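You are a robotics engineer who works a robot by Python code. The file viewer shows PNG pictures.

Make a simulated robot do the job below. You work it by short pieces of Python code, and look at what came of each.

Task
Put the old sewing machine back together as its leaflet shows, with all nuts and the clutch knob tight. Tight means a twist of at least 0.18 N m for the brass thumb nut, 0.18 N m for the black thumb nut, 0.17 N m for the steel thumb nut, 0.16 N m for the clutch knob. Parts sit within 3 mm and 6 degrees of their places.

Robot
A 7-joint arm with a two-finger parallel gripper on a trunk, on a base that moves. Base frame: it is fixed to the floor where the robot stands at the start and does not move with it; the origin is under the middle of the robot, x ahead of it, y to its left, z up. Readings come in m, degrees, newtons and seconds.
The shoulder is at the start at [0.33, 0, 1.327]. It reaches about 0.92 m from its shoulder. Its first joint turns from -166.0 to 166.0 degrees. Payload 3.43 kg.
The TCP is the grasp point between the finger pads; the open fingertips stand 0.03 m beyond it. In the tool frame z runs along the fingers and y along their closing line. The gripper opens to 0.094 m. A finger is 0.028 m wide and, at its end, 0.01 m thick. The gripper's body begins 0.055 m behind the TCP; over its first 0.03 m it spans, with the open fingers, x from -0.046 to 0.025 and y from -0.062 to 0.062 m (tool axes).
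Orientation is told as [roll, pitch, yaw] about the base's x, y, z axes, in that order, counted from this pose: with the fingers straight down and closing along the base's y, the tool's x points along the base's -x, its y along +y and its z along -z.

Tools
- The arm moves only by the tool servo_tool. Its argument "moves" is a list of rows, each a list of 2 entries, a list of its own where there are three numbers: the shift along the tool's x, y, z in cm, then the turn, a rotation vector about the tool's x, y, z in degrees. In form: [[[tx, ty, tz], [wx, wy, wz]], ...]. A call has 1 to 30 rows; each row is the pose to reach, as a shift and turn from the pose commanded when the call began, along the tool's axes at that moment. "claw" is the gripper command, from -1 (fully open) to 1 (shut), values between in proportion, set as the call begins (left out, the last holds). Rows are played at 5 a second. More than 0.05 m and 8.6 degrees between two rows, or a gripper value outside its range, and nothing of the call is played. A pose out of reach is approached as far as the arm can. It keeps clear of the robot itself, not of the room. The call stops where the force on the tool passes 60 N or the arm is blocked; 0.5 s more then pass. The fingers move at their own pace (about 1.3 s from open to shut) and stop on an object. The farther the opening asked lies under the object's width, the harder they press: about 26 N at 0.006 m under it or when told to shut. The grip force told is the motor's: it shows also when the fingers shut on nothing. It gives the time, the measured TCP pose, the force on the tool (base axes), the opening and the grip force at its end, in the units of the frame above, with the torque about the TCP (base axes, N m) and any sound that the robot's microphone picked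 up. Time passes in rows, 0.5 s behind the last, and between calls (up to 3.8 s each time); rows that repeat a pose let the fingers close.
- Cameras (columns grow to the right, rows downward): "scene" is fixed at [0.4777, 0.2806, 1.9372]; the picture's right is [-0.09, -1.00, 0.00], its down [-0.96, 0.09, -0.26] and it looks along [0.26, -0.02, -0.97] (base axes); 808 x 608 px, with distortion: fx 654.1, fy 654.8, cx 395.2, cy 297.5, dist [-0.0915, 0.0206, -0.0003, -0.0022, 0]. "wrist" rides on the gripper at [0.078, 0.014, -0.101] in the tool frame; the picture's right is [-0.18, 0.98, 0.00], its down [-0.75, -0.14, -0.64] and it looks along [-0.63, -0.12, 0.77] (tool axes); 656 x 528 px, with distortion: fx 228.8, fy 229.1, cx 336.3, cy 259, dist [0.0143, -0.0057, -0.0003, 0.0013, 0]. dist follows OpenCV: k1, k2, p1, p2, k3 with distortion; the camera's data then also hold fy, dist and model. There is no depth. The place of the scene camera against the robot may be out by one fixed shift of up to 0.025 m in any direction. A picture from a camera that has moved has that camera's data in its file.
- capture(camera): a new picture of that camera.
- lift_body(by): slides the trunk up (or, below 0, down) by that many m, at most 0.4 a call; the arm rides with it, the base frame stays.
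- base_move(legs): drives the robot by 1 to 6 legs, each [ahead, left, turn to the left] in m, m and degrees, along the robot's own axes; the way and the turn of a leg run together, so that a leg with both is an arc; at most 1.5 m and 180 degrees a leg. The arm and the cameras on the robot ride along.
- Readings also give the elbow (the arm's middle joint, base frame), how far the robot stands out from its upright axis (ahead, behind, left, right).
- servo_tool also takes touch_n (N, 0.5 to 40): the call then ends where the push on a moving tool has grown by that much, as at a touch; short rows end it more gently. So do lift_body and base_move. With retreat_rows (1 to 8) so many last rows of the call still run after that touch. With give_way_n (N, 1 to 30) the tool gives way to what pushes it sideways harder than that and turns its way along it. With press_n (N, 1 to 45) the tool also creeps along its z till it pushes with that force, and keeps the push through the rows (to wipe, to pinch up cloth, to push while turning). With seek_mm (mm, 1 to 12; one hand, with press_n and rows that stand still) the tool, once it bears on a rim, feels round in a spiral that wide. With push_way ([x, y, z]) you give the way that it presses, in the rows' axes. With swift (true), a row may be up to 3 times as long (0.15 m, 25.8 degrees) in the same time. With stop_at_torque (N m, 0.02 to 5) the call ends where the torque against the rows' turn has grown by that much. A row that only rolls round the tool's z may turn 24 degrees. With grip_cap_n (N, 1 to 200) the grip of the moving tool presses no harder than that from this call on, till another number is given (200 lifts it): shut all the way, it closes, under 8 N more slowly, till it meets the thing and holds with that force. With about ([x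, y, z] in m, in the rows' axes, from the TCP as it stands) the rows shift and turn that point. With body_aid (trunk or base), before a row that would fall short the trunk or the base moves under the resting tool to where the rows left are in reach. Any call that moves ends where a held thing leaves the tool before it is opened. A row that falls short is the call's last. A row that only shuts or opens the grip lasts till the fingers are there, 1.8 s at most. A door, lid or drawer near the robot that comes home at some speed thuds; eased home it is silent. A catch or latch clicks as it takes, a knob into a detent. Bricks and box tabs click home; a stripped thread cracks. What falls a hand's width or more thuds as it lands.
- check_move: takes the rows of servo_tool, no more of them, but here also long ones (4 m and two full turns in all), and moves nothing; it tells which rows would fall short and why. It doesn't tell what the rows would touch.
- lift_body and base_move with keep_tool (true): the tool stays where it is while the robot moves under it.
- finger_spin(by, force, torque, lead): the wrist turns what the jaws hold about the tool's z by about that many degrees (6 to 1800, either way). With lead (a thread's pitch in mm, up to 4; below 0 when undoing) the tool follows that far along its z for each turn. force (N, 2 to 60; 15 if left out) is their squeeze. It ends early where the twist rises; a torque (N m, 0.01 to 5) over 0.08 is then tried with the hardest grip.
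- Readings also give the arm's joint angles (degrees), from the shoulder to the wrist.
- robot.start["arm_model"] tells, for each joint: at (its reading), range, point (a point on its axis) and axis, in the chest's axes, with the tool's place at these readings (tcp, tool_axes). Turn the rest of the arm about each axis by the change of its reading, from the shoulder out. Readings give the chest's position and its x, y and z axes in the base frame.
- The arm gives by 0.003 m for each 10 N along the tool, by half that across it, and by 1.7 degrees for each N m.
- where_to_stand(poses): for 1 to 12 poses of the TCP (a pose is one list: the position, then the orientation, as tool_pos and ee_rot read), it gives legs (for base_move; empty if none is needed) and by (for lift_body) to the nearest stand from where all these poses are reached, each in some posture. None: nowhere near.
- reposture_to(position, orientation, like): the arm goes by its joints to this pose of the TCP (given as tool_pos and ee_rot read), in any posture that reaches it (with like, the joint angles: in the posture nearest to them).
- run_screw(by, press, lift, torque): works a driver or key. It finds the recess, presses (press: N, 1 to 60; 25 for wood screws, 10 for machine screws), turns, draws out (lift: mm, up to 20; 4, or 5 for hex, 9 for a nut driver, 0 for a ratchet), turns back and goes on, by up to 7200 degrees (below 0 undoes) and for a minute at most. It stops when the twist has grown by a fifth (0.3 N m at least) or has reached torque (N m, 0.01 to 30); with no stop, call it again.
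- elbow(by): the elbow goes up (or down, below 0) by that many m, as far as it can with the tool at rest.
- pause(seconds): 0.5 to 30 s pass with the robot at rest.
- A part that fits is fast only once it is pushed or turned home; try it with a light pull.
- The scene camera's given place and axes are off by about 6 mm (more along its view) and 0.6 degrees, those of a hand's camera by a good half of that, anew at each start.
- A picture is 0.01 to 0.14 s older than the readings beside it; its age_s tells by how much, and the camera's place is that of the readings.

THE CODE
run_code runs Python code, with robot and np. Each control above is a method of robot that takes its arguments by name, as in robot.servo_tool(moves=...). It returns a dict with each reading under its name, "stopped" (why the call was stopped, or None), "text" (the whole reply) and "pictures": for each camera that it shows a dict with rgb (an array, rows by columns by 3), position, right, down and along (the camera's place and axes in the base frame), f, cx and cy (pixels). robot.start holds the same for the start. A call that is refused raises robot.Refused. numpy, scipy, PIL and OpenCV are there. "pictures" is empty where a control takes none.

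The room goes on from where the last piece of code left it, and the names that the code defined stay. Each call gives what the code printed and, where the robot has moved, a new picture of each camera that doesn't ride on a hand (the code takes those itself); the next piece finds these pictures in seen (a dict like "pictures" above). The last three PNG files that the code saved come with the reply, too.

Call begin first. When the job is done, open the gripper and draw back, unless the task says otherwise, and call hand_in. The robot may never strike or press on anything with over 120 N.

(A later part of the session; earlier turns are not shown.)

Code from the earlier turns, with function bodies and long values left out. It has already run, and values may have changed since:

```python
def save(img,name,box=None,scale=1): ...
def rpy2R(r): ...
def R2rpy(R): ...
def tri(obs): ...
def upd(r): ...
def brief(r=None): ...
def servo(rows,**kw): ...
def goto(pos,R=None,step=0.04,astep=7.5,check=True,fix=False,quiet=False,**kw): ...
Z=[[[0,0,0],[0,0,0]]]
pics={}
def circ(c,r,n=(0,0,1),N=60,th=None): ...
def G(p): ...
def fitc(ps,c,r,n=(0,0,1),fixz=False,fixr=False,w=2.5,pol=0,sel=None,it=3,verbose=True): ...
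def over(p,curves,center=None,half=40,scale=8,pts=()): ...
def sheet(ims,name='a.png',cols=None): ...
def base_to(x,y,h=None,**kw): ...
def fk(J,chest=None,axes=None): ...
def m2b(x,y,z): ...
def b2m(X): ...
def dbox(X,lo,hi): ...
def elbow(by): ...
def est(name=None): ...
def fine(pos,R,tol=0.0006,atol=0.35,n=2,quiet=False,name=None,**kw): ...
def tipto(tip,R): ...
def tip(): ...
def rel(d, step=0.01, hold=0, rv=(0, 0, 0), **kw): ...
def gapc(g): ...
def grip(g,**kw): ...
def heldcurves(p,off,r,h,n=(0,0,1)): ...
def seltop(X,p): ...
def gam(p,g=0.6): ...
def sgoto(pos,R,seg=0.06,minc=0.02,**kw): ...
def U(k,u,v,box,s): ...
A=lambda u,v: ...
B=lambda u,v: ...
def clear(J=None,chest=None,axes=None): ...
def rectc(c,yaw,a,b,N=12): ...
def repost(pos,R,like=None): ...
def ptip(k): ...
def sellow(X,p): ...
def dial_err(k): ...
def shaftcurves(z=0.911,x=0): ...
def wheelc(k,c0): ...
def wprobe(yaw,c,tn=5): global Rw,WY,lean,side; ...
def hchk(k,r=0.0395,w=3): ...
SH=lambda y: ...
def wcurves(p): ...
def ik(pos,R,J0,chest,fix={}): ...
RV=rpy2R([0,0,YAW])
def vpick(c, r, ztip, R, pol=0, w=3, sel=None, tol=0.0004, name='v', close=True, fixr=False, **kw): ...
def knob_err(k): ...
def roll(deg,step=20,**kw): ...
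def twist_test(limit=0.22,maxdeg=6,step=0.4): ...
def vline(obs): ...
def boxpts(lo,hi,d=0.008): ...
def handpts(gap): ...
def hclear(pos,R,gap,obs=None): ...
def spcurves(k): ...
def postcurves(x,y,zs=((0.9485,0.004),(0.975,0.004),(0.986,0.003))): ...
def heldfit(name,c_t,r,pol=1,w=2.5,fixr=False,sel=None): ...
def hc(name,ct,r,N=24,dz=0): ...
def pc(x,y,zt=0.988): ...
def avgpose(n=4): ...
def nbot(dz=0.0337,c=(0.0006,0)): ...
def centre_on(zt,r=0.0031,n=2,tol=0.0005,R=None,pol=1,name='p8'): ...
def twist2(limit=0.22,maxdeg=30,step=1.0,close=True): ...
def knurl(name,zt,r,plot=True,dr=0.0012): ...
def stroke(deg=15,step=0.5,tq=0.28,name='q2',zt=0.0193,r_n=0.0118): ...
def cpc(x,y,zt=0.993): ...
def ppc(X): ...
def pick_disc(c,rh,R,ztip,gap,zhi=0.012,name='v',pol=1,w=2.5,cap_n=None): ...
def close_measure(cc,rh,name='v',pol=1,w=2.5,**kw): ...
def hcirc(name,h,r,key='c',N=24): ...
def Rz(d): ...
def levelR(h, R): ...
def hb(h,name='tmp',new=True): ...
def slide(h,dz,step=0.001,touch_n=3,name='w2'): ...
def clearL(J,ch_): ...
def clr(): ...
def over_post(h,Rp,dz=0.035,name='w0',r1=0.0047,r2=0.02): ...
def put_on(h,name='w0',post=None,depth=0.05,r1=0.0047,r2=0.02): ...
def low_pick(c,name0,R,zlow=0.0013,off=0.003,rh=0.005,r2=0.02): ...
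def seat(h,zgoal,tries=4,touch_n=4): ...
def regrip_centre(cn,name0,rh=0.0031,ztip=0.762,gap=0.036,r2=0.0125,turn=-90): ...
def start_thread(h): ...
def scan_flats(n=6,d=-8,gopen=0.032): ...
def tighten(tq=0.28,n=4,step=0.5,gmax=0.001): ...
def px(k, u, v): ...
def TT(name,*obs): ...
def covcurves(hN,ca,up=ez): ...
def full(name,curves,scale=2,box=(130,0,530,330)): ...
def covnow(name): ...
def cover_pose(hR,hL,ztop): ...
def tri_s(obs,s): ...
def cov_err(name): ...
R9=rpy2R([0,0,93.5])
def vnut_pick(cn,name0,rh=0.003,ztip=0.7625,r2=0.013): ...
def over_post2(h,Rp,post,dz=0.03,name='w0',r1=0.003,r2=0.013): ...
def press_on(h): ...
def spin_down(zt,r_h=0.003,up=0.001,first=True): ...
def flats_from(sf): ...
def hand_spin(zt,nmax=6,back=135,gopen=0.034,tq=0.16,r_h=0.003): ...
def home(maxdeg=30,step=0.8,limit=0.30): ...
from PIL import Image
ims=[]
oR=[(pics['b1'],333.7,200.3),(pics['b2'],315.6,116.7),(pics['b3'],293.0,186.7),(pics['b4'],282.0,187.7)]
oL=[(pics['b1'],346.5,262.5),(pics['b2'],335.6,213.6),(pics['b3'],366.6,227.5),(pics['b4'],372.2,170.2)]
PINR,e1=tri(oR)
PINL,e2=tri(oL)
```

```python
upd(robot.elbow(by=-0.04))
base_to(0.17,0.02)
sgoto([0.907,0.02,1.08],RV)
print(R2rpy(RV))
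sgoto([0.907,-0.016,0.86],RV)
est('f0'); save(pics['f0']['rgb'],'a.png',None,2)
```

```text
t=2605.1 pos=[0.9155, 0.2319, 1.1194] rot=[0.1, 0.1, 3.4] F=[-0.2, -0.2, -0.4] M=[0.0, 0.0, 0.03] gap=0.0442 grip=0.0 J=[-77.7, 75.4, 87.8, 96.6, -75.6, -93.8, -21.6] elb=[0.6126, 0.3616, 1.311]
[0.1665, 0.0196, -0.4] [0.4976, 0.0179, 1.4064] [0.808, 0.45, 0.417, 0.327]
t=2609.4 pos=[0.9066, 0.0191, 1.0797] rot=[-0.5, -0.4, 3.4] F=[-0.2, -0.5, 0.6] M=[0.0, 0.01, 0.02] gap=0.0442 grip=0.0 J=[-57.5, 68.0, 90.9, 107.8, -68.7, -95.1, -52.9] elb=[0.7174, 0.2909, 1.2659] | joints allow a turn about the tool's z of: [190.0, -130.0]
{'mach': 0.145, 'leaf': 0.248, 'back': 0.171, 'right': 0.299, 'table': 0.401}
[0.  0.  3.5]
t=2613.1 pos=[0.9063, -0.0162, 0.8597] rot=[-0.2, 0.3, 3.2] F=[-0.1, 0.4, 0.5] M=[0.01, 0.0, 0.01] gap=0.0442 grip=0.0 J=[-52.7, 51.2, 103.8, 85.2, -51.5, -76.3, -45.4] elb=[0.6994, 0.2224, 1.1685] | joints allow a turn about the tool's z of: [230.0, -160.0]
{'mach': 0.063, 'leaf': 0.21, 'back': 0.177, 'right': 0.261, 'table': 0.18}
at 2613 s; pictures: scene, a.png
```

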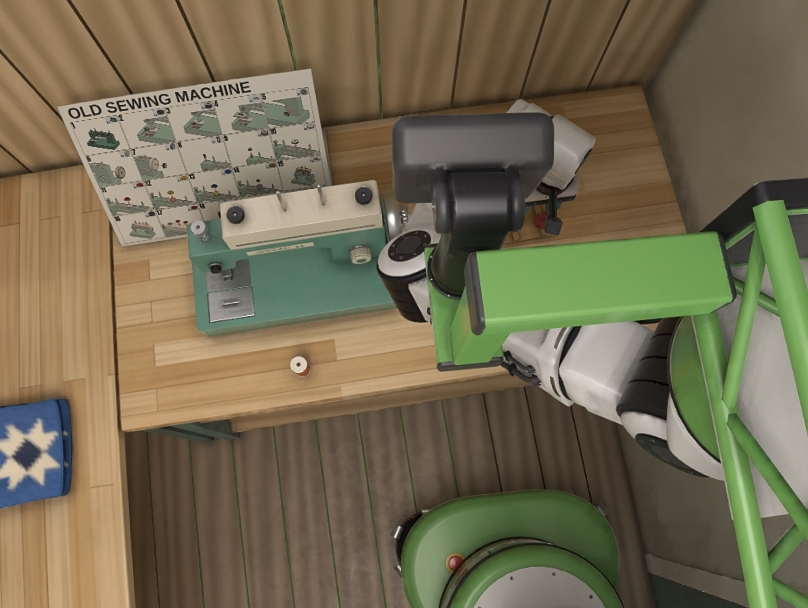

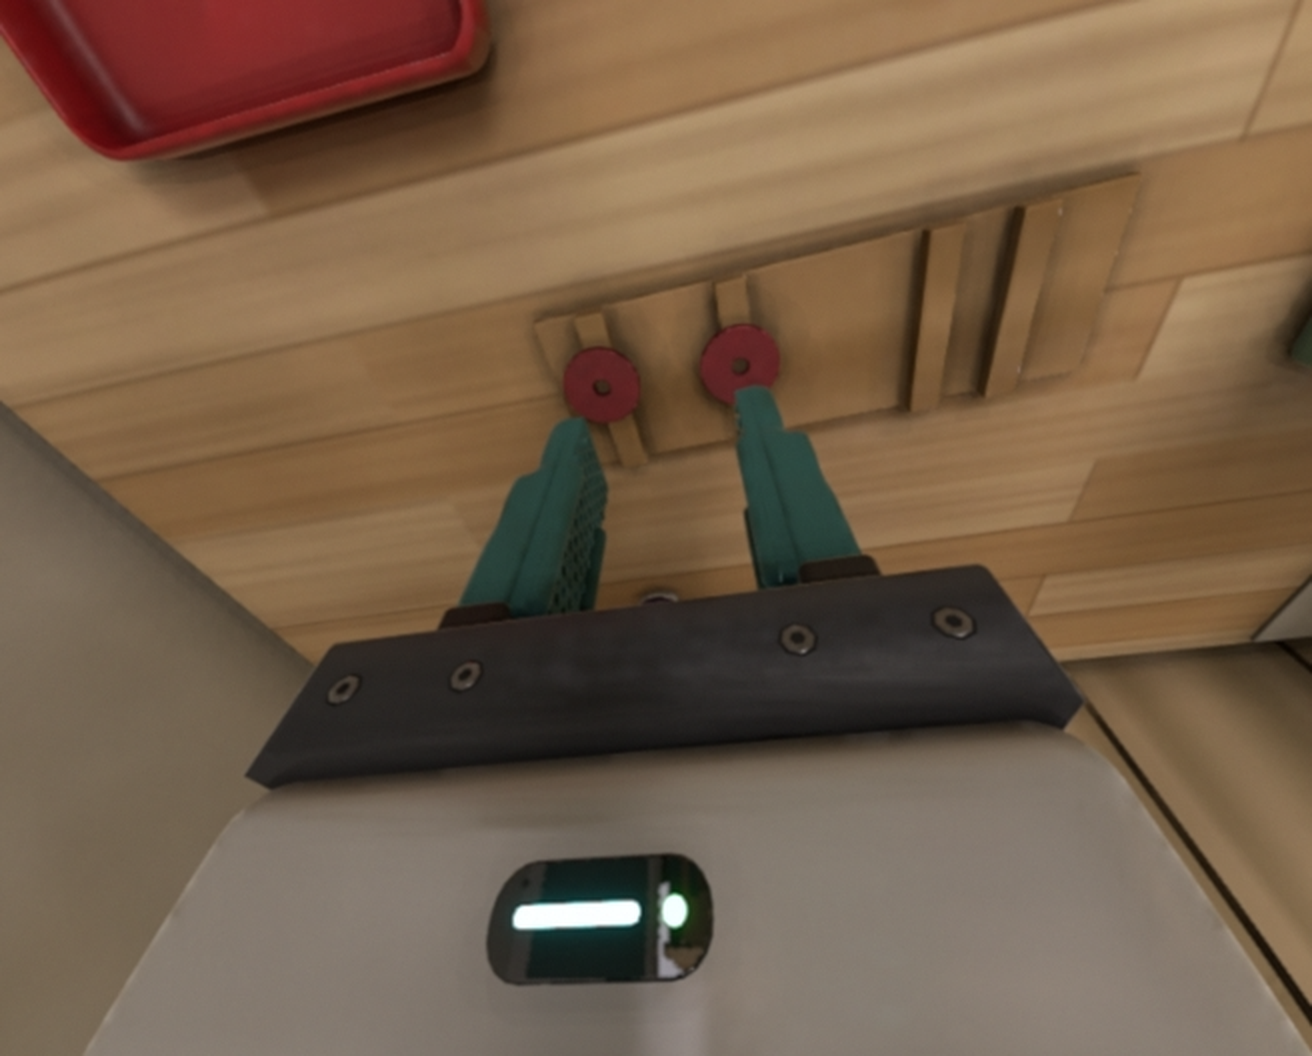

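```python
r=upd(robot.elbow(by=0.05)); brief(r); print(clear())
sgoto([0.95,-0.016,0.84],RV); est('f1')
sgoto([0.885,-0.016,0.83],RV); grip(0.08); est('f2')
FA=np.array([0.9063,0.0128,0.775]); FB=np.array([0.9077,-0.0454,0.775])
sheet([over(k,[circ(X,0.003,N=12),circ(X,0.016,N=24)],center=X,half=45,scale=5) for X in (FA,FB) for k in ['f0','f1','f2']])
```

```text
t=2614.0 pos=[0.9076, -0.0158, 0.8613] rot=[-0.2, 0.2, 3.2] F=[-0.5, -0.1, 0.3] M=[-0.01, 0.02, 0.01] gap=0.0442 grip=0.0 J=[-47.2, 61.2, 113.6, 84.1, -61.4, -66.5, -52.4] elb=[0.7389, 0.2276, 1.2136]
{'mach': 0.079, 'leaf': 0.2, 'back': 0.171, 'right': 0.263, 'table': 0.181}
t=2614.8 pos=[0.9484, -0.0169, 0.8385] rot=[-0.3, 0.2, 3.4] F=[0.0, 0.2, -0.3] M=[0.02, 0.01, 0.02] gap=0.0442 grip=0.1 J=[-41.8, 58.6, 109.3, 71.7, -63.5, -64.3, -45.0] elb=[0.7536, 0.1985, 1.2029] | joints allow a turn about the tool's z of: [220.0, -160.0]
{'mach': 0.075, 'leaf': 0.194, 'back': 0.136, 'right': 0.257, 'table': 0.159}
t=2616.0 pos=[0.8848, -0.0143, 0.8324] rot=[0.3, -0.4, 3.6] F=[0.9, 0.0, 0.1] M=[-0.03, 0.0, -0.01] gap=0.0442 grip=0.0 J=[-48.7, 58.2, 116.2, 83.9, -57.1, -64.6, -54.1] elb=[0.7239, 0.2275, 1.1959] | joints allow a turn about the tool's z of: [240.0, -160.0]
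{'mach': 0.068, 'leaf': 0.205, 'back': 0.195, 'right': 0.263, 'table': 0.151}
t=2616.9 pos=[0.8849, -0.0142, 0.832] rot=[0.3, -0.3, 3.6] F=[0.8, 0.5, 0.7] M=[0.03, -0.02, 0.0] gap=0.0801 grip=0.1 J=[-48.6, 58.1, 116.1, 83.8, -57.2, -64.6, -54.0] elb=[0.7239, 0.2275, 1.1959] | mean force: [-0.14, -0.04, -0.14] | joints allow a turn about the tool's z of: [240.0, -160.0]
at 2617 s; pictures: scene, a.png
```

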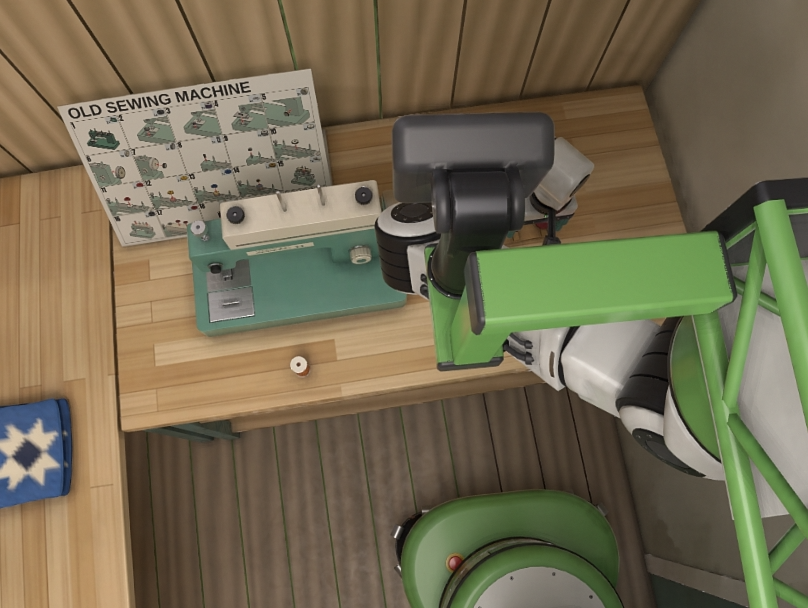

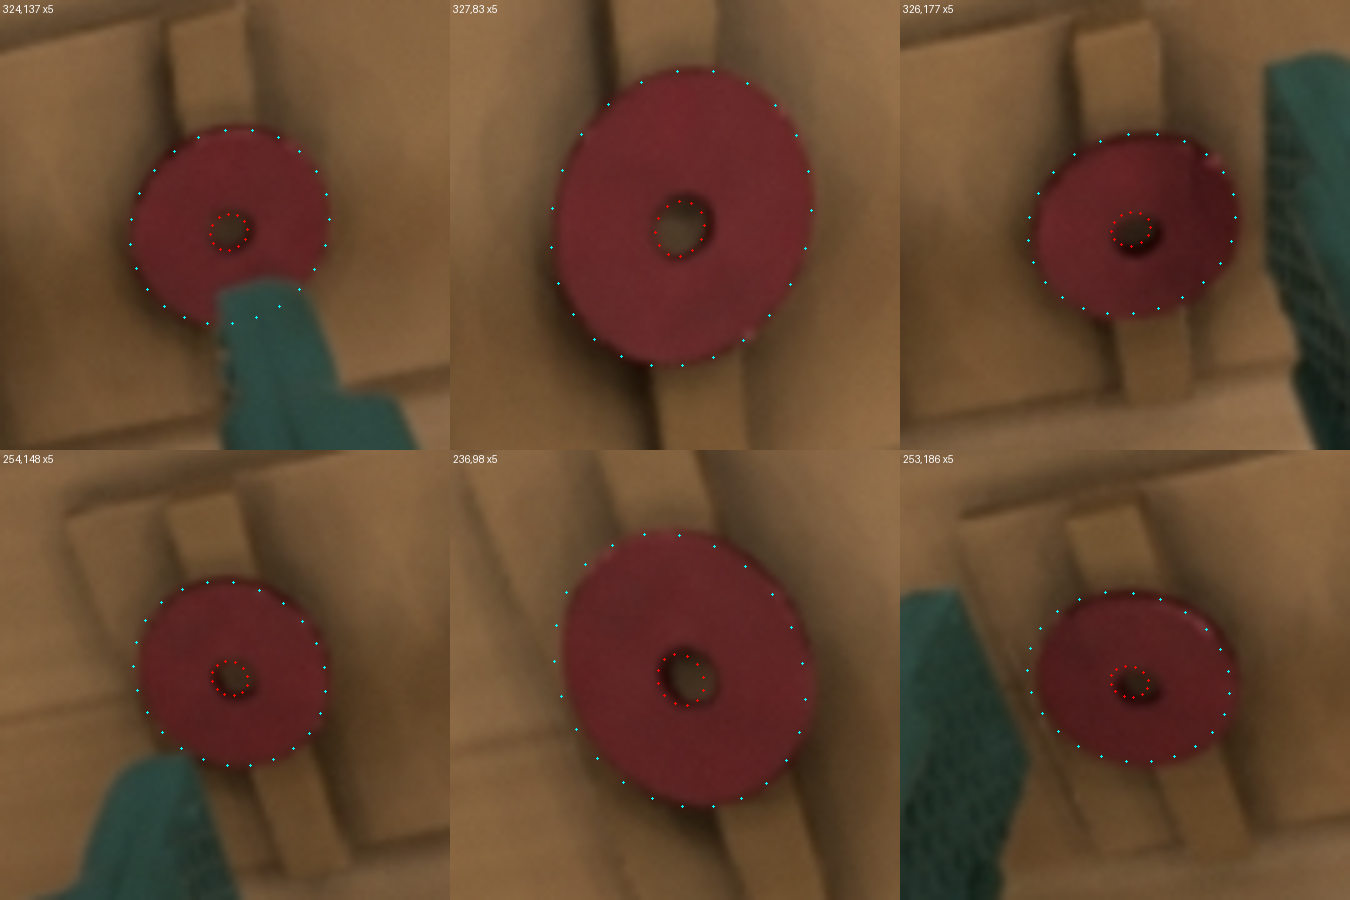

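```python
FA,ra=fitc(['f0','f1','f2'],FA+[0,0.0005,0],0.0037,pol=1)
FB,rb=fitc(['f0','f1','f2'],FB+[0,0.0008,0],0.0037,pol=1)
far=lambda X,p: (X-X.mean(0))@(X.mean(0)-p['position'])>0
print(fitc(['f1','f2'],FA,0.016,sel=far)); print(fitc(['f1','f2'],FB,0.016,sel=far))
ims=[]
for k in ['f0','f1','f2']:
    ims.append(over(k,[circ(FA,ra,N=12)],center=[0.87,-0.02,0.765],half=80,scale=4))
sheet(ims)
```

```text
c [0.9053 0.013  0.7786] dia 7.35 med res 0.22 [71, 69, 72]
c [ 0.907  -0.0435  0.7779] dia 7.36 med res 0.16 [72, 72, 72]
c [0.9062 0.0135 0.7781] dia 30.33 med res 0.18 [35, 36]
(array([0.9062, 0.0135, 0.7781]), 0.015164495466420746)
c [ 0.9066 -0.0437  0.7793] dia 30.71 med res 0.21 [36, 36]
(array([ 0.9066, -0.0436,  0.7793]), 0.01535659650276183)
at 2617 s; pictures: a.png
```

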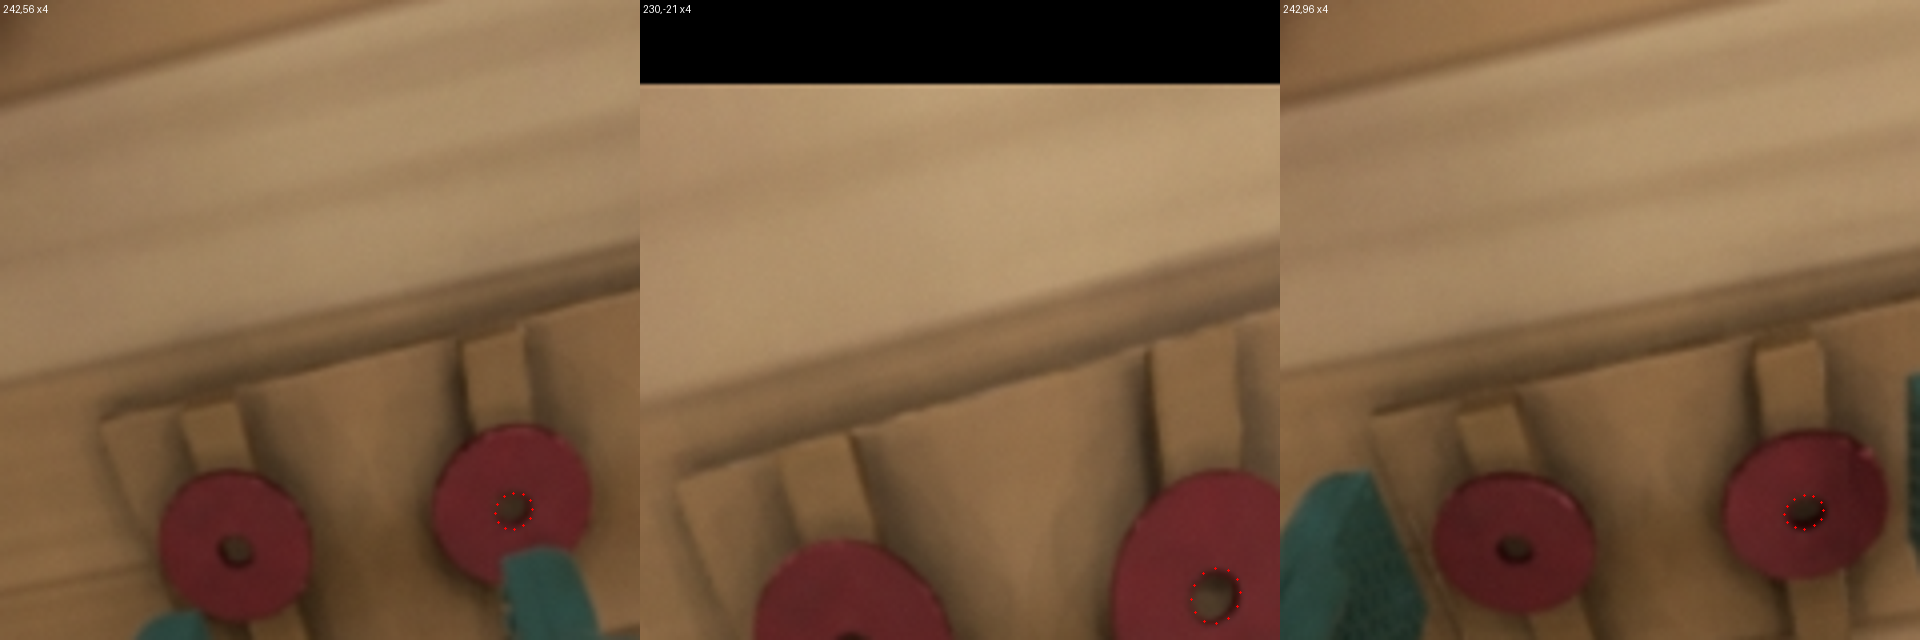

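```python
print(tri([(pics['f0'],267.25,161.5),(pics['f1'],239.5,100.0),(pics['f2'],264.75,199.5)]))
print(tri([(pics['f0'],357.5,142),(pics['f1'],357.5,65),(pics['f2'],361,183.75)]))
grip(0.046)
sgoto([FA[0],FA[1],0.822],RV); est('f3'); print(ptip('f3'))
FA,ra=fitc(['f3'],FA,0.0037,pol=1,fixz=True)
sheet([over('f3',[circ(FA,ra,N=12),circ(FA,0.0152,N=24),circ(FA-[0,0,0.003],0.0152,N=24)],center=FA,half=55,scale=8)])
```

```text
(array([ 0.8829, -0.0679,  0.7629]), [array([ 0.3, -0. ]), array([-0.1,  0.1]), array([-0.2, -0. ])])
(array([0.8754, 0.0057, 0.7732]), [array([0.5, 0. ]), array([ 0.3, -0.1]), array([-0.7,  0. ])])
t=2618.1 pos=[0.886, -0.0142, 0.8317] rot=[0.3, -0.3, 3.6] F=[0.0, 0.7, 0.9] M=[0.02, -0.04, -0.01] gap=0.0464 grip=0.1 J=[-48.6, 58.1, 116.1, 83.7, -57.2, -64.6, -53.9] elb=[0.7254, 0.2246, 1.1941] | mean force: [0.22, 0.18, -0.2] | joints allow a turn about the tool's z of: [240.0, -160.0]
t=2618.8 pos=[0.905, 0.0111, 0.8215] rot=[0.2, 0.2, 3.5] F=[-0.1, -0.2, 0.1] M=[-0.01, 0.02, 0.01] gap=0.0464 grip=0.0 J=[-49.1, 58.6, 115.9, 77.9, -60.7, -62.1, -47.4] elb=[0.7287, 0.2303, 1.1971] | joints allow a turn about the tool's z of: [230.0, -160.0]
{'mach': 0.059, 'leaf': 0.194, 'back': 0.176, 'right': 0.288, 'table': 0.142}
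[0.9053 0.0116 0.7918]
c [0.9055 0.0123 0.7786] dia 7.71 med res 0.07 [70]
at 2619 s; pictures: scene, a.png
```

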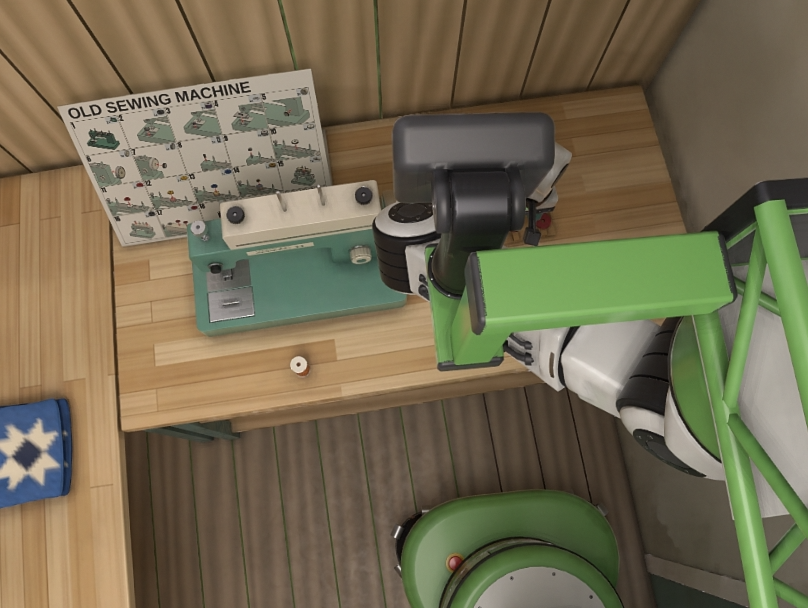

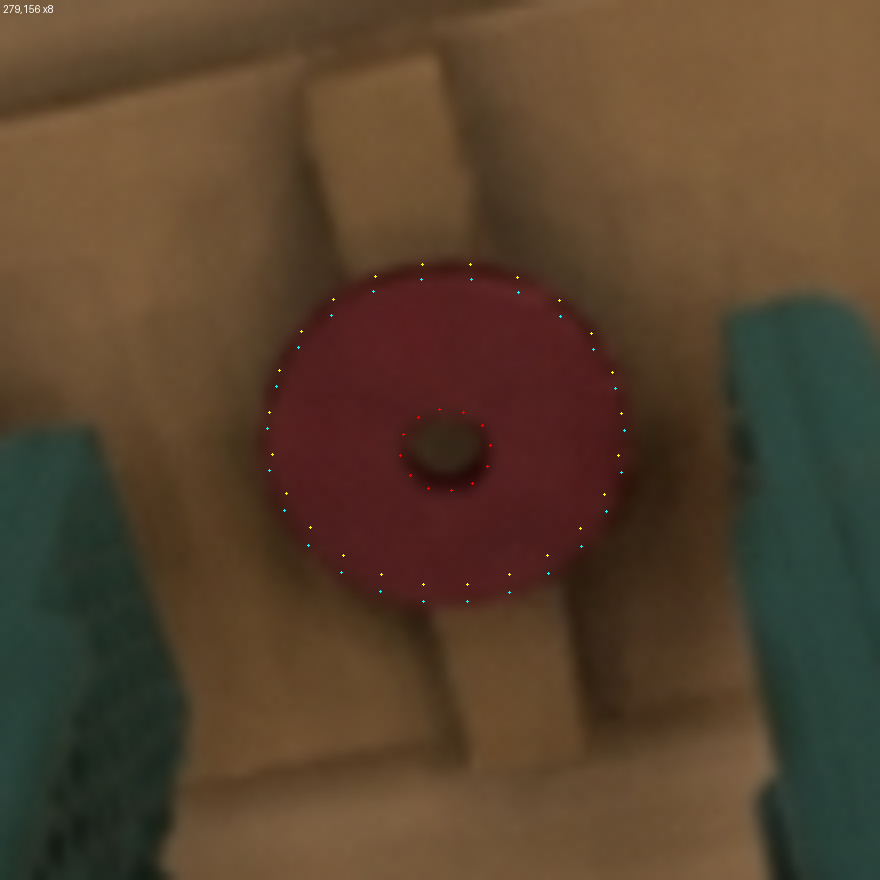

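```python
def felt_pick(cn,name0,ztip=0.7722,rh=0.0038):
    cc,_=fitc([name0],cn,rh,pol=1,fixz=True)
    e=np.array([cc[0],cc[1],ztip+0.001])-ptip(name0); print((e*1000).round(1))
    rel(e,step=0.003,hold=2,touch_n=3)
    for i in range(3):
        est('s7'); p=pics['s7']; cc,_=fitc(['s7'],cc,rh,pol=1,fixz=True,verbose=False); ct_=p['R'].T@(cc-p['tcp']); dz=ptip('s7')[2]-ztip; print('in tool',(ct_*1000).round(2),'tip above goal',round(dz*1000,1),clear()['mach'])
        if (abs(ct_[0])<0.001 and abs(dz)<0.0008 and abs(ct_[1])<0.0012) or i==2: break
        servo([[[ct_[0]*75 if abs(ct_[0])>0.001 else 0,ct_[1]*75 if abs(ct_[1])>0.0012 else 0,dz*80 if abs(dz)>0.0006 else 0],[0,0,0]]]*3,touch_n=3)
    h=close_measure(cc,rh,grip_cap_n=12)
    h['b']=h['c']-h['n']*0.003
    rel([0,0,0.03],step=0.008); est('v2')
    sheet([over(k,[hcirc(k,h,rh),hcirc(k,h,0.0155),hcirc(k,h,0.0155,'b')],half=45,scale=7) for k in ['v','v2']])
    return h
FA[2]=0.778
hf=felt_pick(FA,'f3')
```

```text
c [0.9058 0.0123 0.778 ] dia 7.73 med res 0.08 [70]
[  0.5   0.7 -18.6]
t=2620.7 pos=[0.9051, 0.0148, 0.8027] rot=[0.3, 0.2, 3.5] F=[0.0, 0.5, 0.3] M=[0.02, 0.02, 0.0] gap=0.0464 grip=0.0 J=[-48.3, 56.6, 115.8, 74.3, -60.2, -60.5, -45.6] elb=[0.7238, 0.2193, 1.1895] | mean force: [0.05, -0.25, -0.19] | joints allow a turn about the tool's z of: [220.0, -160.0]
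in tool [ 1.34 -0.53 24.45] tip above goal 0.2 0.052
in tool [-0.27  0.13 25.31] tip above goal 1.1 0.052
in tool [ 0.06 -0.17 24.86] tip above goal 0.7 0.052
t=2624.1 pos=[0.9051, 0.0127, 0.8023] rot=[0.3, 0.2, 3.5] F=[0.0, 0.7, 0.6] M=[0.0, 0.02, 0.01] gap=0.0306 grip=10.2 J=[-48.3, 56.4, 115.8, 74.1, -60.1, -60.4, -45.5] elb=[0.7239, 0.2212, 1.1865] | mean force: [-0.18, -0.22, 0.06] | joints allow a turn about the tool's z of: [220.0, -160.0]
c [0.9049 0.0136 0.778 ] dia 7.43 med res 0.13 [61]
{'c': array([0.0001, 0.0003, 0.0241]), 'n': array([ 0.0048,  0.0052, -1.    ]), 'r': 0.0037, 'b': array([-0.    ,  0.0002,  0.0421])}
t=2625.3 pos=[0.9044, 0.0134, 0.8321] rot=[0.3, 0.2, 3.5] F=[-0.1, -0.6, 0.2] M=[0.0, -0.01, 0.0] gap=0.0306 grip=9.5 J=[-49.7, 59.6, 115.7, 79.7, -61.0, -63.1, -48.0] elb=[0.727, 0.2354, 1.2051] | joints allow a turn about the tool's z of: [230.0, -170.0]
at 2625 s; pictures: scene, a.png
```

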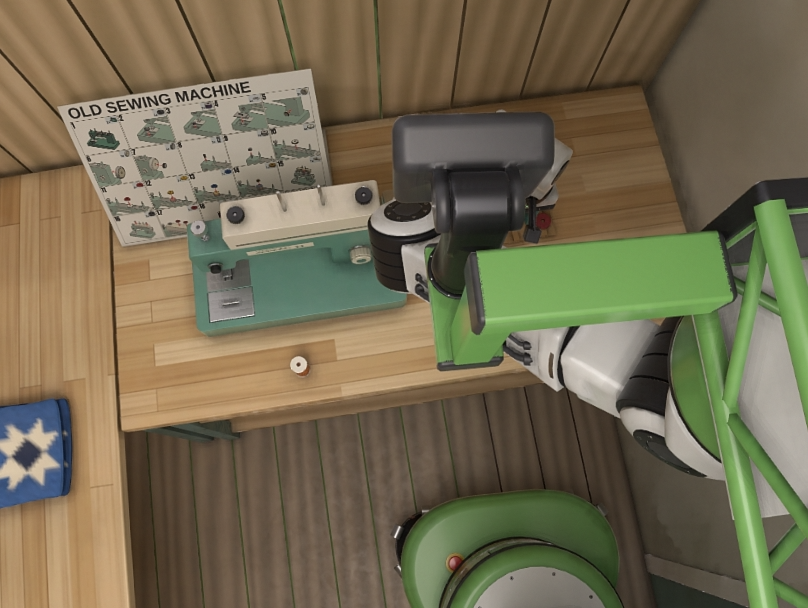

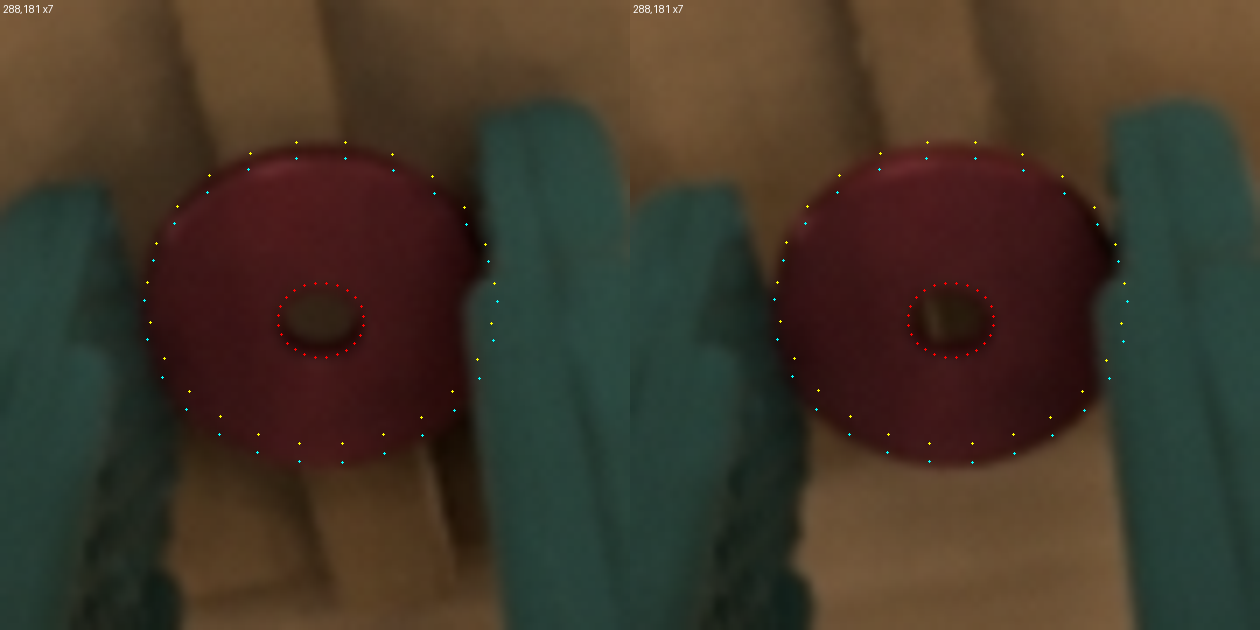

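```python
sgoto([0.905,0.013,0.96],RV)
upd(robot.elbow(by=-0.05)); 
sgoto([0.895,0.06,1.145],rpy2R([0,0,60]))
base_to(0.15,0.19)
def over_pin(h,pin,dz=0.045,R=None,rh=0.0038,r2=0.0155,zmin=1.14):
    Rp=levelR(h,R9 if R is None else R)
    tp=pin+[0,0,dz]-Rp@h['b']
    sgoto([tp[0],tp[1],max(tp[2],zmin)],Rp)
    goto(tp,Rp); est('w0')
    p=pics['w0']; cc,rr=fitc(['w0'],p['tcp']+p['R']@h['c'],rh,n=p['R']@h['n'],fixz=True,pol=1); print('held shift mm',((p['R'].T@(cc-p['tcp'])-h['c'])*1000).round(2))
    sheet([over('w0',[hcirc('w0',h,rh),hcirc('w0',h,r2),circ(pin,0.0017,N=10),circ([pin[0],pin[1],1.008],0.0025,N=10)],center=pin+[0,0,0.01],half=48,scale=10)])
over_pin(hf,PINL)
```

```text
t=2627.9 pos=[0.9044, 0.0129, 0.9578] rot=[0.2, -0.3, 3.5] F=[-0.7, -0.3, -0.1] M=[-0.01, 0.01, 0.03] gap=0.0306 grip=9.7 J=[-53.2, 70.8, 110.4, 97.9, -66.9, -73.6, -55.1] elb=[0.7318, 0.2732, 1.2707] | joints allow a turn about the tool's z of: [230.0, -160.0]
{'mach': 0.119, 'leaf': 0.222, 'back': 0.173, 'right': 0.292, 'table': 0.279}
t=2632.3 pos=[0.8954, 0.059, 1.1438] rot=[-0.2, -0.2, 59.6] F=[0.4, -0.3, -1.1] M=[0.01, 0.05, 0.0] gap=0.0306 grip=10.1 J=[-62.6, 74.3, 86.5, 111.9, -76.5, -98.8, -107.4] elb=[0.6953, 0.3196, 1.3065] | joints allow a turn about the tool's z of: [130.0, -70.0]
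{'mach': 0.184, 'leaf': 0.287, 'back': 0.182, 'right': 0.314, 'table': 0.465}
t=2634.1 pos=[0.8766, 0.228, 1.1438] rot=[-0.1, -0.1, 59.5] F=[0.1, 0.0, -0.1] M=[-0.04, -0.04, -0.03] gap=0.0306 grip=9.6 J=[-62.7, 74.3, 86.5, 112.0, -76.4, -98.9, -107.3] elb=[0.6749, 0.4877, 1.3056]
[0.151, 0.1927, -0.1] [0.4797, 0.1883, 1.4049] [0.824, 0.45, 0.382, 0.324]
t=2637.5 pos=[0.8733, 0.4127, 1.1426] rot=[0.4, 0.3, 93.7] F=[-0.2, 0.2, -0.4] M=[-0.03, 0.03, -0.02] gap=0.0306 grip=10.0 J=[-81.4, 73.9, 83.8, 100.1, -75.5, -99.0, -110.7] elb=[0.573, 0.5376, 1.3066] | joints allow a turn about the tool's z of: [140.0, -60.0]
{'mach': 0.147, 'leaf': 0.22, 'back': 0.207, 'right': 0.485, 'table': 0.462}
t=2638.0 pos=[0.8767, 0.415, 1.1423] rot=[0.4, 0.2, 93.7] F=[0.0, 0.6, 0.0] M=[-0.03, -0.04, -0.02] gap=0.0306 grip=10.4 J=[-81.1, 73.9, 83.8, 99.5, -75.4, -98.9, -110.3] elb=[0.5708, 0.5378, 1.3077] | joints allow a turn about the tool's z of: [140.0, -60.0]
c [0.8769 0.4142 1.1182] dia 8.89 med res 0.07 [34]
held shift mm [ 0.36 -0.27  0.  ]
at 2638 s; pictures: scene, a.png
```

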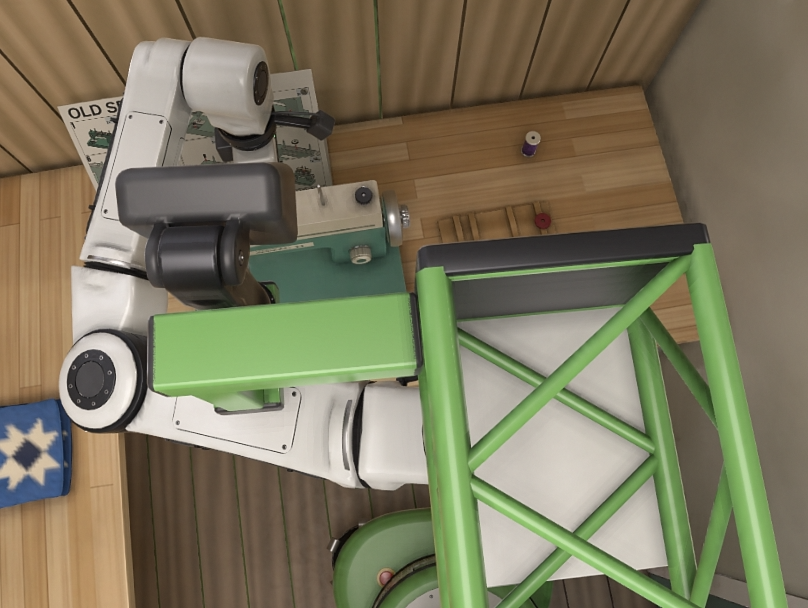

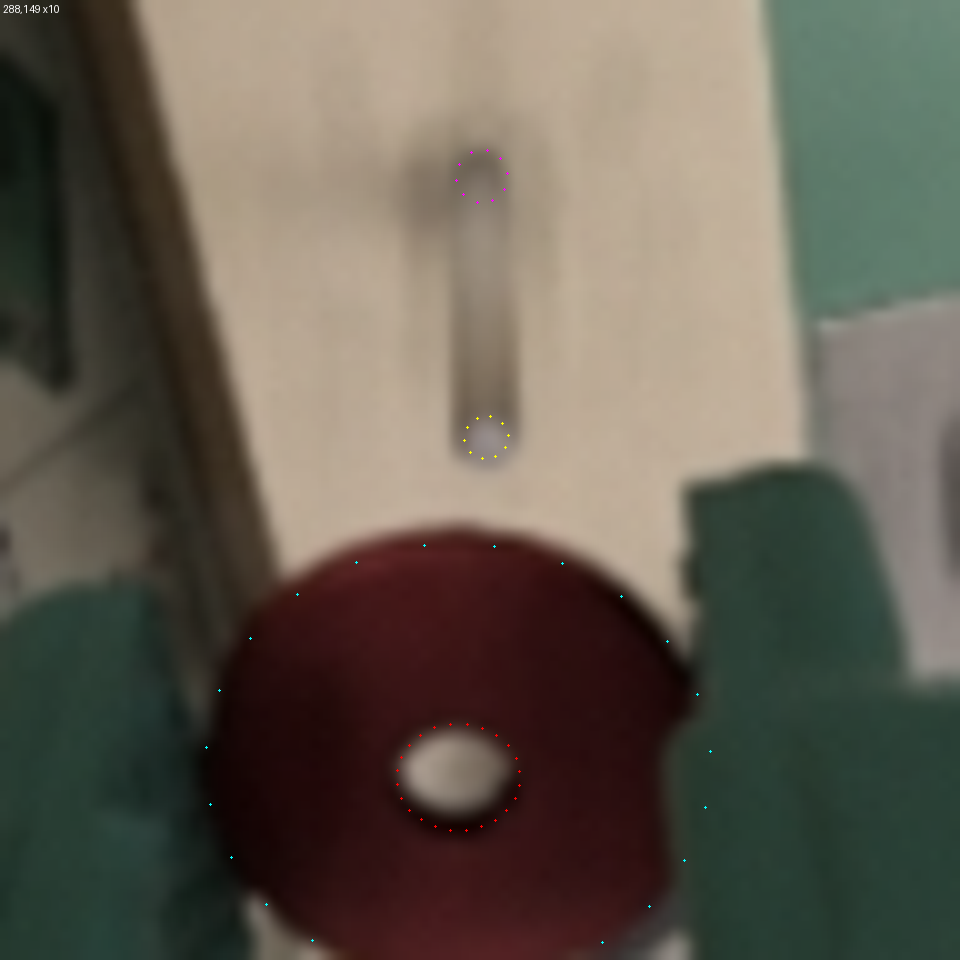

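```python
put_on(hf,'w0',post=PINL,depth=0.014,r1=0.0038,r2=0.0155)
```

```text
e [ -2.2  -1.  -40. ]
t=2640.6 pos=[0.8748, 0.4148, 1.1034] rot=[0.4, 0.2, 93.7] F=[-0.2, 0.1, 0.1] M=[-0.02, 0.03, 0.02] gap=0.0306 grip=10.2 J=[-82.0, 71.4, 87.4, 98.8, -72.4, -95.6, -109.4] elb=[0.5667, 0.5328, 1.287] | mean force: [0.24, -0.14, -0.28] | joints allow a turn about the tool's z of: [170.0, -70.0]
bottom [0.8751 0.4135 1.0751] e [-0.7  0.1 -4.9]
t=2643.2 pos=[0.8746, 0.4131, 1.0928] rot=[0.4, 0.3, 93.7] F=[-1.9, -1.2, -0.3] M=[0.0, 0.05, 0.04] gap=0.0306 grip=10.4 J=[-82.0, 70.6, 88.0, 98.5, -71.5, -95.1, -109.2] elb=[0.5657, 0.5299, 1.2844] STOP:stopped in row 11: the force on the tool changed by as much as was asked; the commanded pose now lies on the row's line, as far along as the tool got | joints allow a turn about the tool's z of: [180.0, -70.0] | stopped in row 11: the force on the tool changed by as much as was asked; the commanded pose now lies on the row's line, as far along as the tool got
bottom [0.8744 0.4131 1.0656]
at 2643 s; pictures: scene, a.png
```

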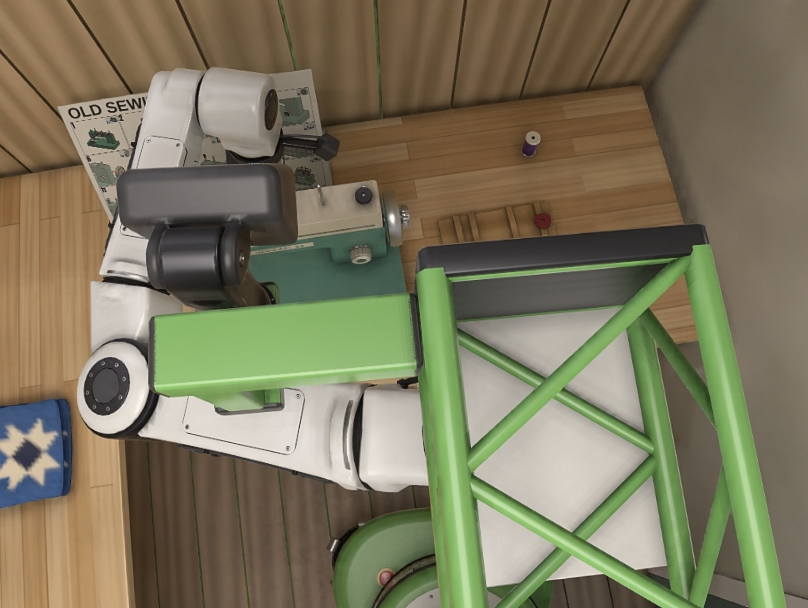

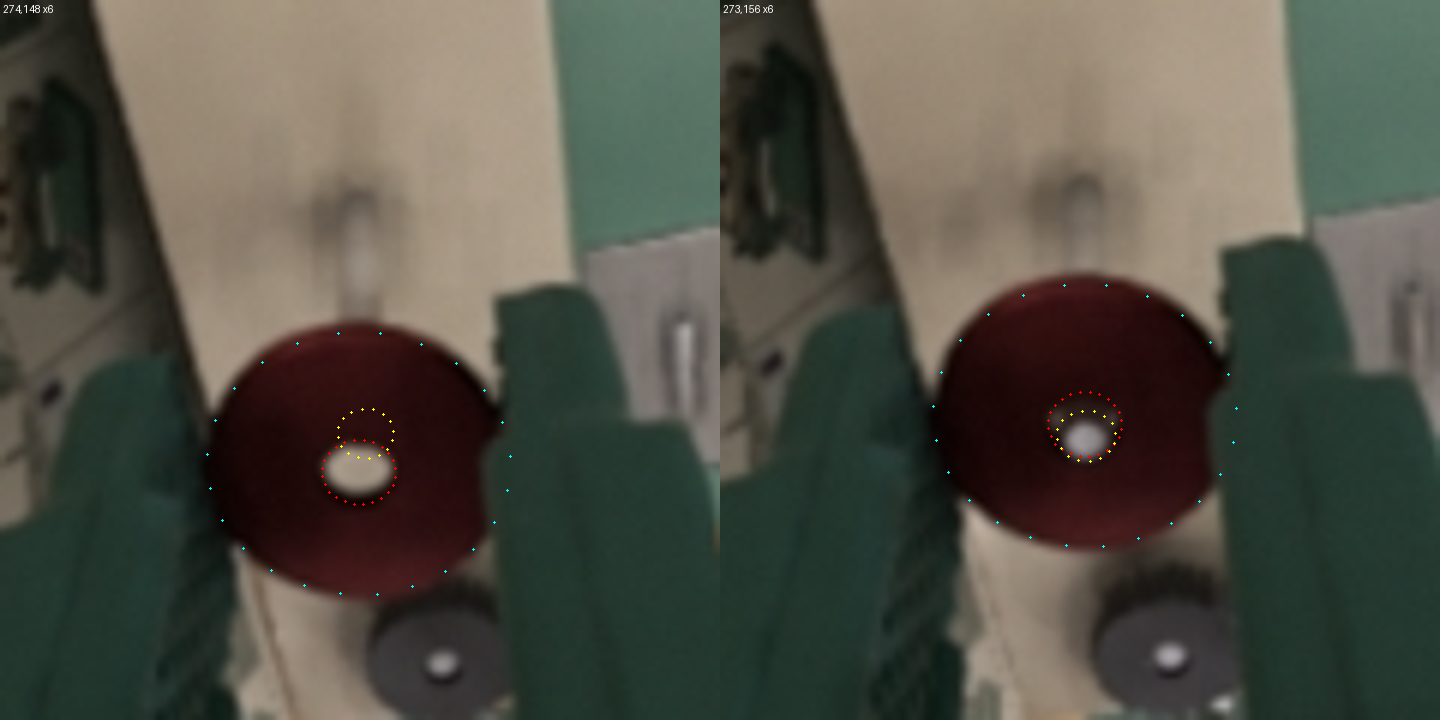

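```python
def slide_down(h,zgoal,touch_n=4,tries=8):
    for i in range(tries):
        b=hb(h,'w2')
        if b[2]<zgoal+0.0007: break
        r=servo(Z*4); F=np.array(r['mean force']); print('bottom',b.round(4),'F',F)
        if F[2]>2.5: print('bears'); break
        if np.linalg.norm(F[:2])>0.9: d=F[:2]/np.linalg.norm(F[:2])*0.0006; rel([d[0],d[1],0],hold=2)
        rel([0,0,-min(0.02,b[2]-zgoal)],step=0.001,touch_n=touch_n)
    b=hb(h,'w2'); print('final bottom',b.round(4)); return b
b=slide_down(hf,1.0118)
sheet([over('w2',[hcirc('w2',hf,0.0038),hcirc('w2',hf,0.0155),circ(PINL,0.0017,N=10)],center=PINL-[0,0,0.04],half=60,scale=8)])
```

```text
bottom [0.8744 0.4131 1.0656] F [-1.12 -1.98 -0.73]
t=2644.7 pos=[0.8737, 0.4123, 1.093] rot=[0.6, 0.3, 93.7] F=[-1.1, -0.5, -0.4] M=[-0.05, 0.01, -0.01] gap=0.0306 grip=9.8 J=[-82.0, 70.6, 87.9, 98.5, -71.5, -95.2, -109.2] elb=[0.5657, 0.5299, 1.2844] | mean force: [-0.75, -1.43, -0.73] | joints allow a turn about the tool's z of: [180.0, -70.0]
t=2649.1 pos=[0.8737, 0.4138, 1.0728] rot=[0.6, 0.3, 93.7] F=[-0.6, -0.4, -0.1] M=[-0.06, 0.04, 0.03] gap=0.0306 grip=9.6 J=[-82.3, 68.9, 89.2, 97.6, -69.6, -93.9, -108.4] elb=[0.564, 0.5281, 1.2714] | joints allow a turn about the tool's z of: [200.0, -70.0]
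bottom [0.8741 0.4138 1.0457] F [-0.79 -0.98  0.16]
t=2650.7 pos=[0.8737, 0.4138, 1.0726] rot=[0.6, 0.3, 93.7] F=[-0.9, -1.2, -1.1] M=[-0.03, 0.04, -0.01] gap=0.0306 grip=10.0 J=[-82.3, 68.9, 89.2, 97.6, -69.5, -93.8, -108.4] elb=[0.5661, 0.5265, 1.2706] | mean force: [-0.83, -1.27, -0.34] | joints allow a turn about the tool's z of: [200.0, -70.0]
t=2655.4 pos=[0.8732, 0.4139, 1.0537] rot=[0.6, 0.2, 93.7] F=[0.3, 0.1, 0.2] M=[-0.02, -0.01, -0.01] gap=0.0306 grip=10.3 J=[-82.5, 67.2, 90.5, 96.5, -67.6, -92.5, -107.6] elb=[0.5662, 0.5194, 1.2591] | joints allow a turn about the tool's z of: [210.0, -80.0]
bottom [0.8732 0.4128 1.0266] F [ 0.09  0.05 -0.29]
t=2659.5 pos=[0.8735, 0.4132, 1.0366] rot=[0.6, 0.2, 93.7] F=[0.4, -0.5, 0.3] M=[0.03, 0.01, 0.03] gap=0.0306 grip=10.0 J=[-82.5, 65.9, 91.3, 95.6, -66.2, -91.4, -107.0] elb=[0.5618, 0.5189, 1.2496] | joints allow a turn about the tool's z of: [230.0, -80.0]
final bottom [0.8738 0.4131 1.0105]
at 2660 s; pictures: scene, a.png
```

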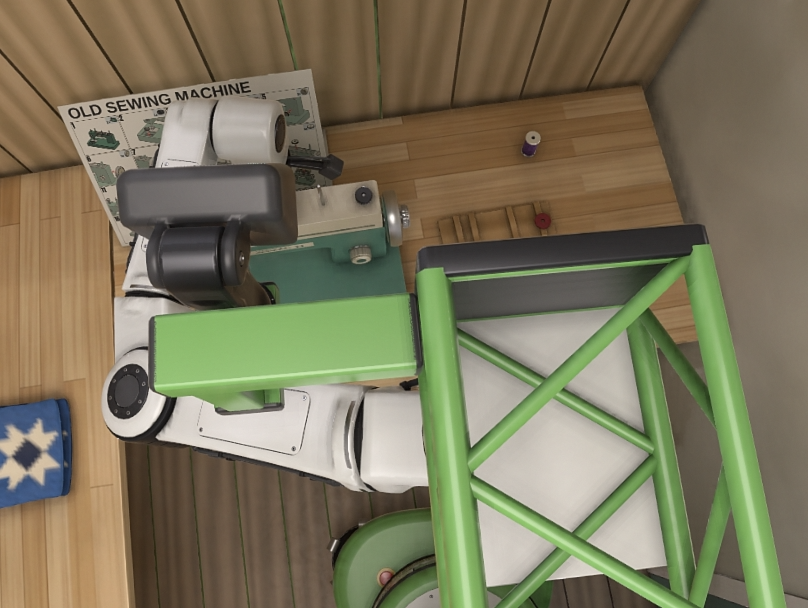

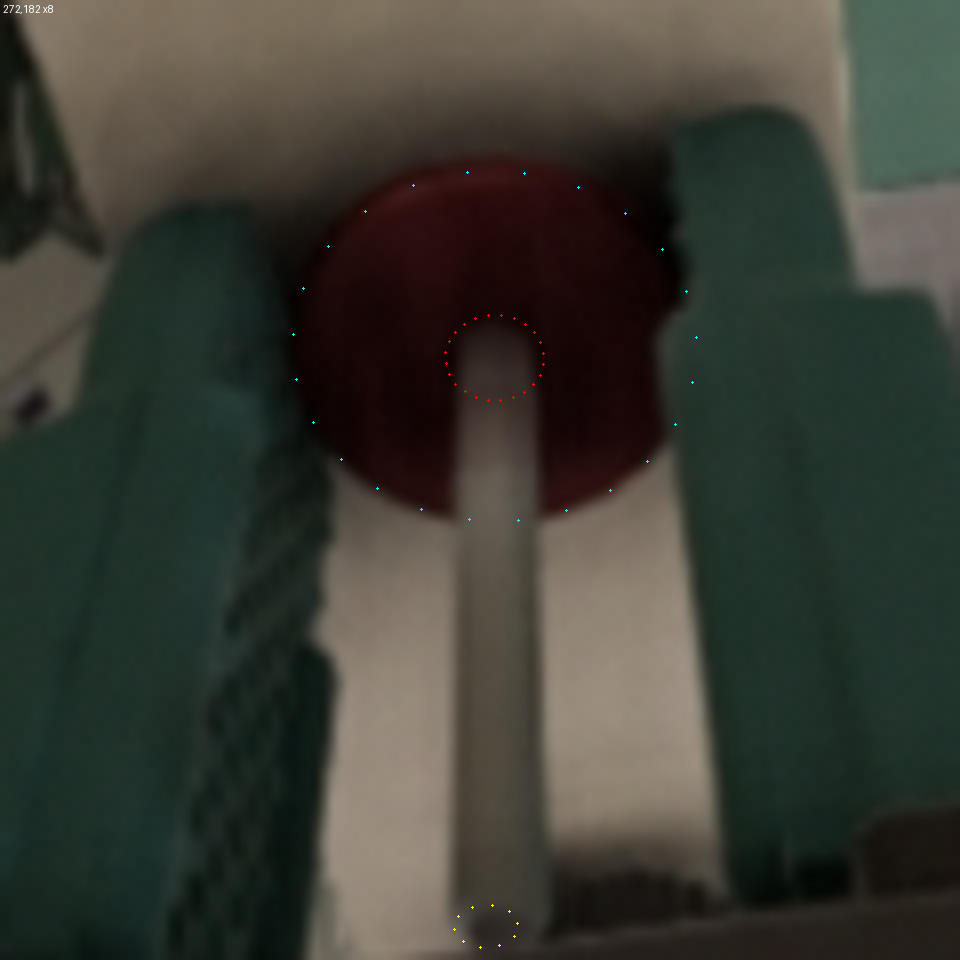

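```python
r=rel([0,0,-0.003],step=0.0005,touch_n=3); print(hb(hf,'w2').round(4), ptip('w2').round(4))
rel([0,0,0.0008],hold=2)
grip(0.042); est('w3')
rel([0,0,0.10],step=0.015); est('w4')
fp=np.array([PINL[0],PINL[1],1.011])
sheet([over(k,[circ(fp,0.0155,N=24),circ(PINL,0.0017,N=10)],center=fp,half=50,scale=7) for k in ['w3','w4']])
```

```text
t=2660.8 pos=[0.8735, 0.4133, 1.0366] rot=[0.6, 0.2, 93.7] F=[-1.8, -1.0, 0.5] M=[-0.01, 0.02, -0.01] gap=0.0306 grip=10.6 J=[-82.5, 66.4, 92.0, 95.4, -66.6, -90.8, -107.1] elb=[0.5632, 0.5184, 1.2556] STOP:stopped in row 4: the force on the tool changed by as much as was asked; the commanded pose now lies on the row's line, as far along as the tool got | joints allow a turn about the tool's z of: [230.0, -80.0] | stopped in row 4: the force on the tool changed by as much as was asked; the commanded pose now lies on the row's line, as far along as the tool got
[0.8738 0.4132 1.0105] [0.8741 0.4133 1.0076]
t=2661.4 pos=[0.8734, 0.4129, 1.0399] rot=[0.6, 0.2, 93.7] F=[0.2, -0.9, 0.0] M=[0.01, -0.02, 0.01] gap=0.0306 grip=9.9 J=[-82.5, 65.8, 91.1, 95.6, -66.2, -91.6, -106.9] elb=[0.5619, 0.5215, 1.2502] | mean force: [0.25, 0.21, 0.51] | joints allow a turn about the tool's z of: [230.0, -80.0]
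t=2662.4 pos=[0.8744, 0.4134, 1.0399] rot=[0.6, 0.2, 93.7] F=[-0.4, 0.0, -0.4] M=[-0.04, -0.02, 0.03] gap=0.0416 grip=0.1 J=[-82.5, 65.9, 91.1, 95.6, -66.2, -91.7, -106.9] elb=[0.5619, 0.5215, 1.2502] | mean force: [0.24, -0.1, 0.19] | joints allow a turn about the tool's z of: [230.0, -80.0]
t=2664.2 pos=[0.8728, 0.4117, 1.1396] rot=[0.5, 0.3, 93.7] F=[0.5, -0.1, -1.0] M=[-0.01, -0.02, 0.01] gap=0.0416 grip=0.2 J=[-81.5, 72.6, 82.9, 100.5, -74.4, -100.1, -110.5] elb=[0.5703, 0.5357, 1.2974] | joints allow a turn about the tool's z of: [160.0, -60.0]
at 2664 s; pictures: scene, a.png
```

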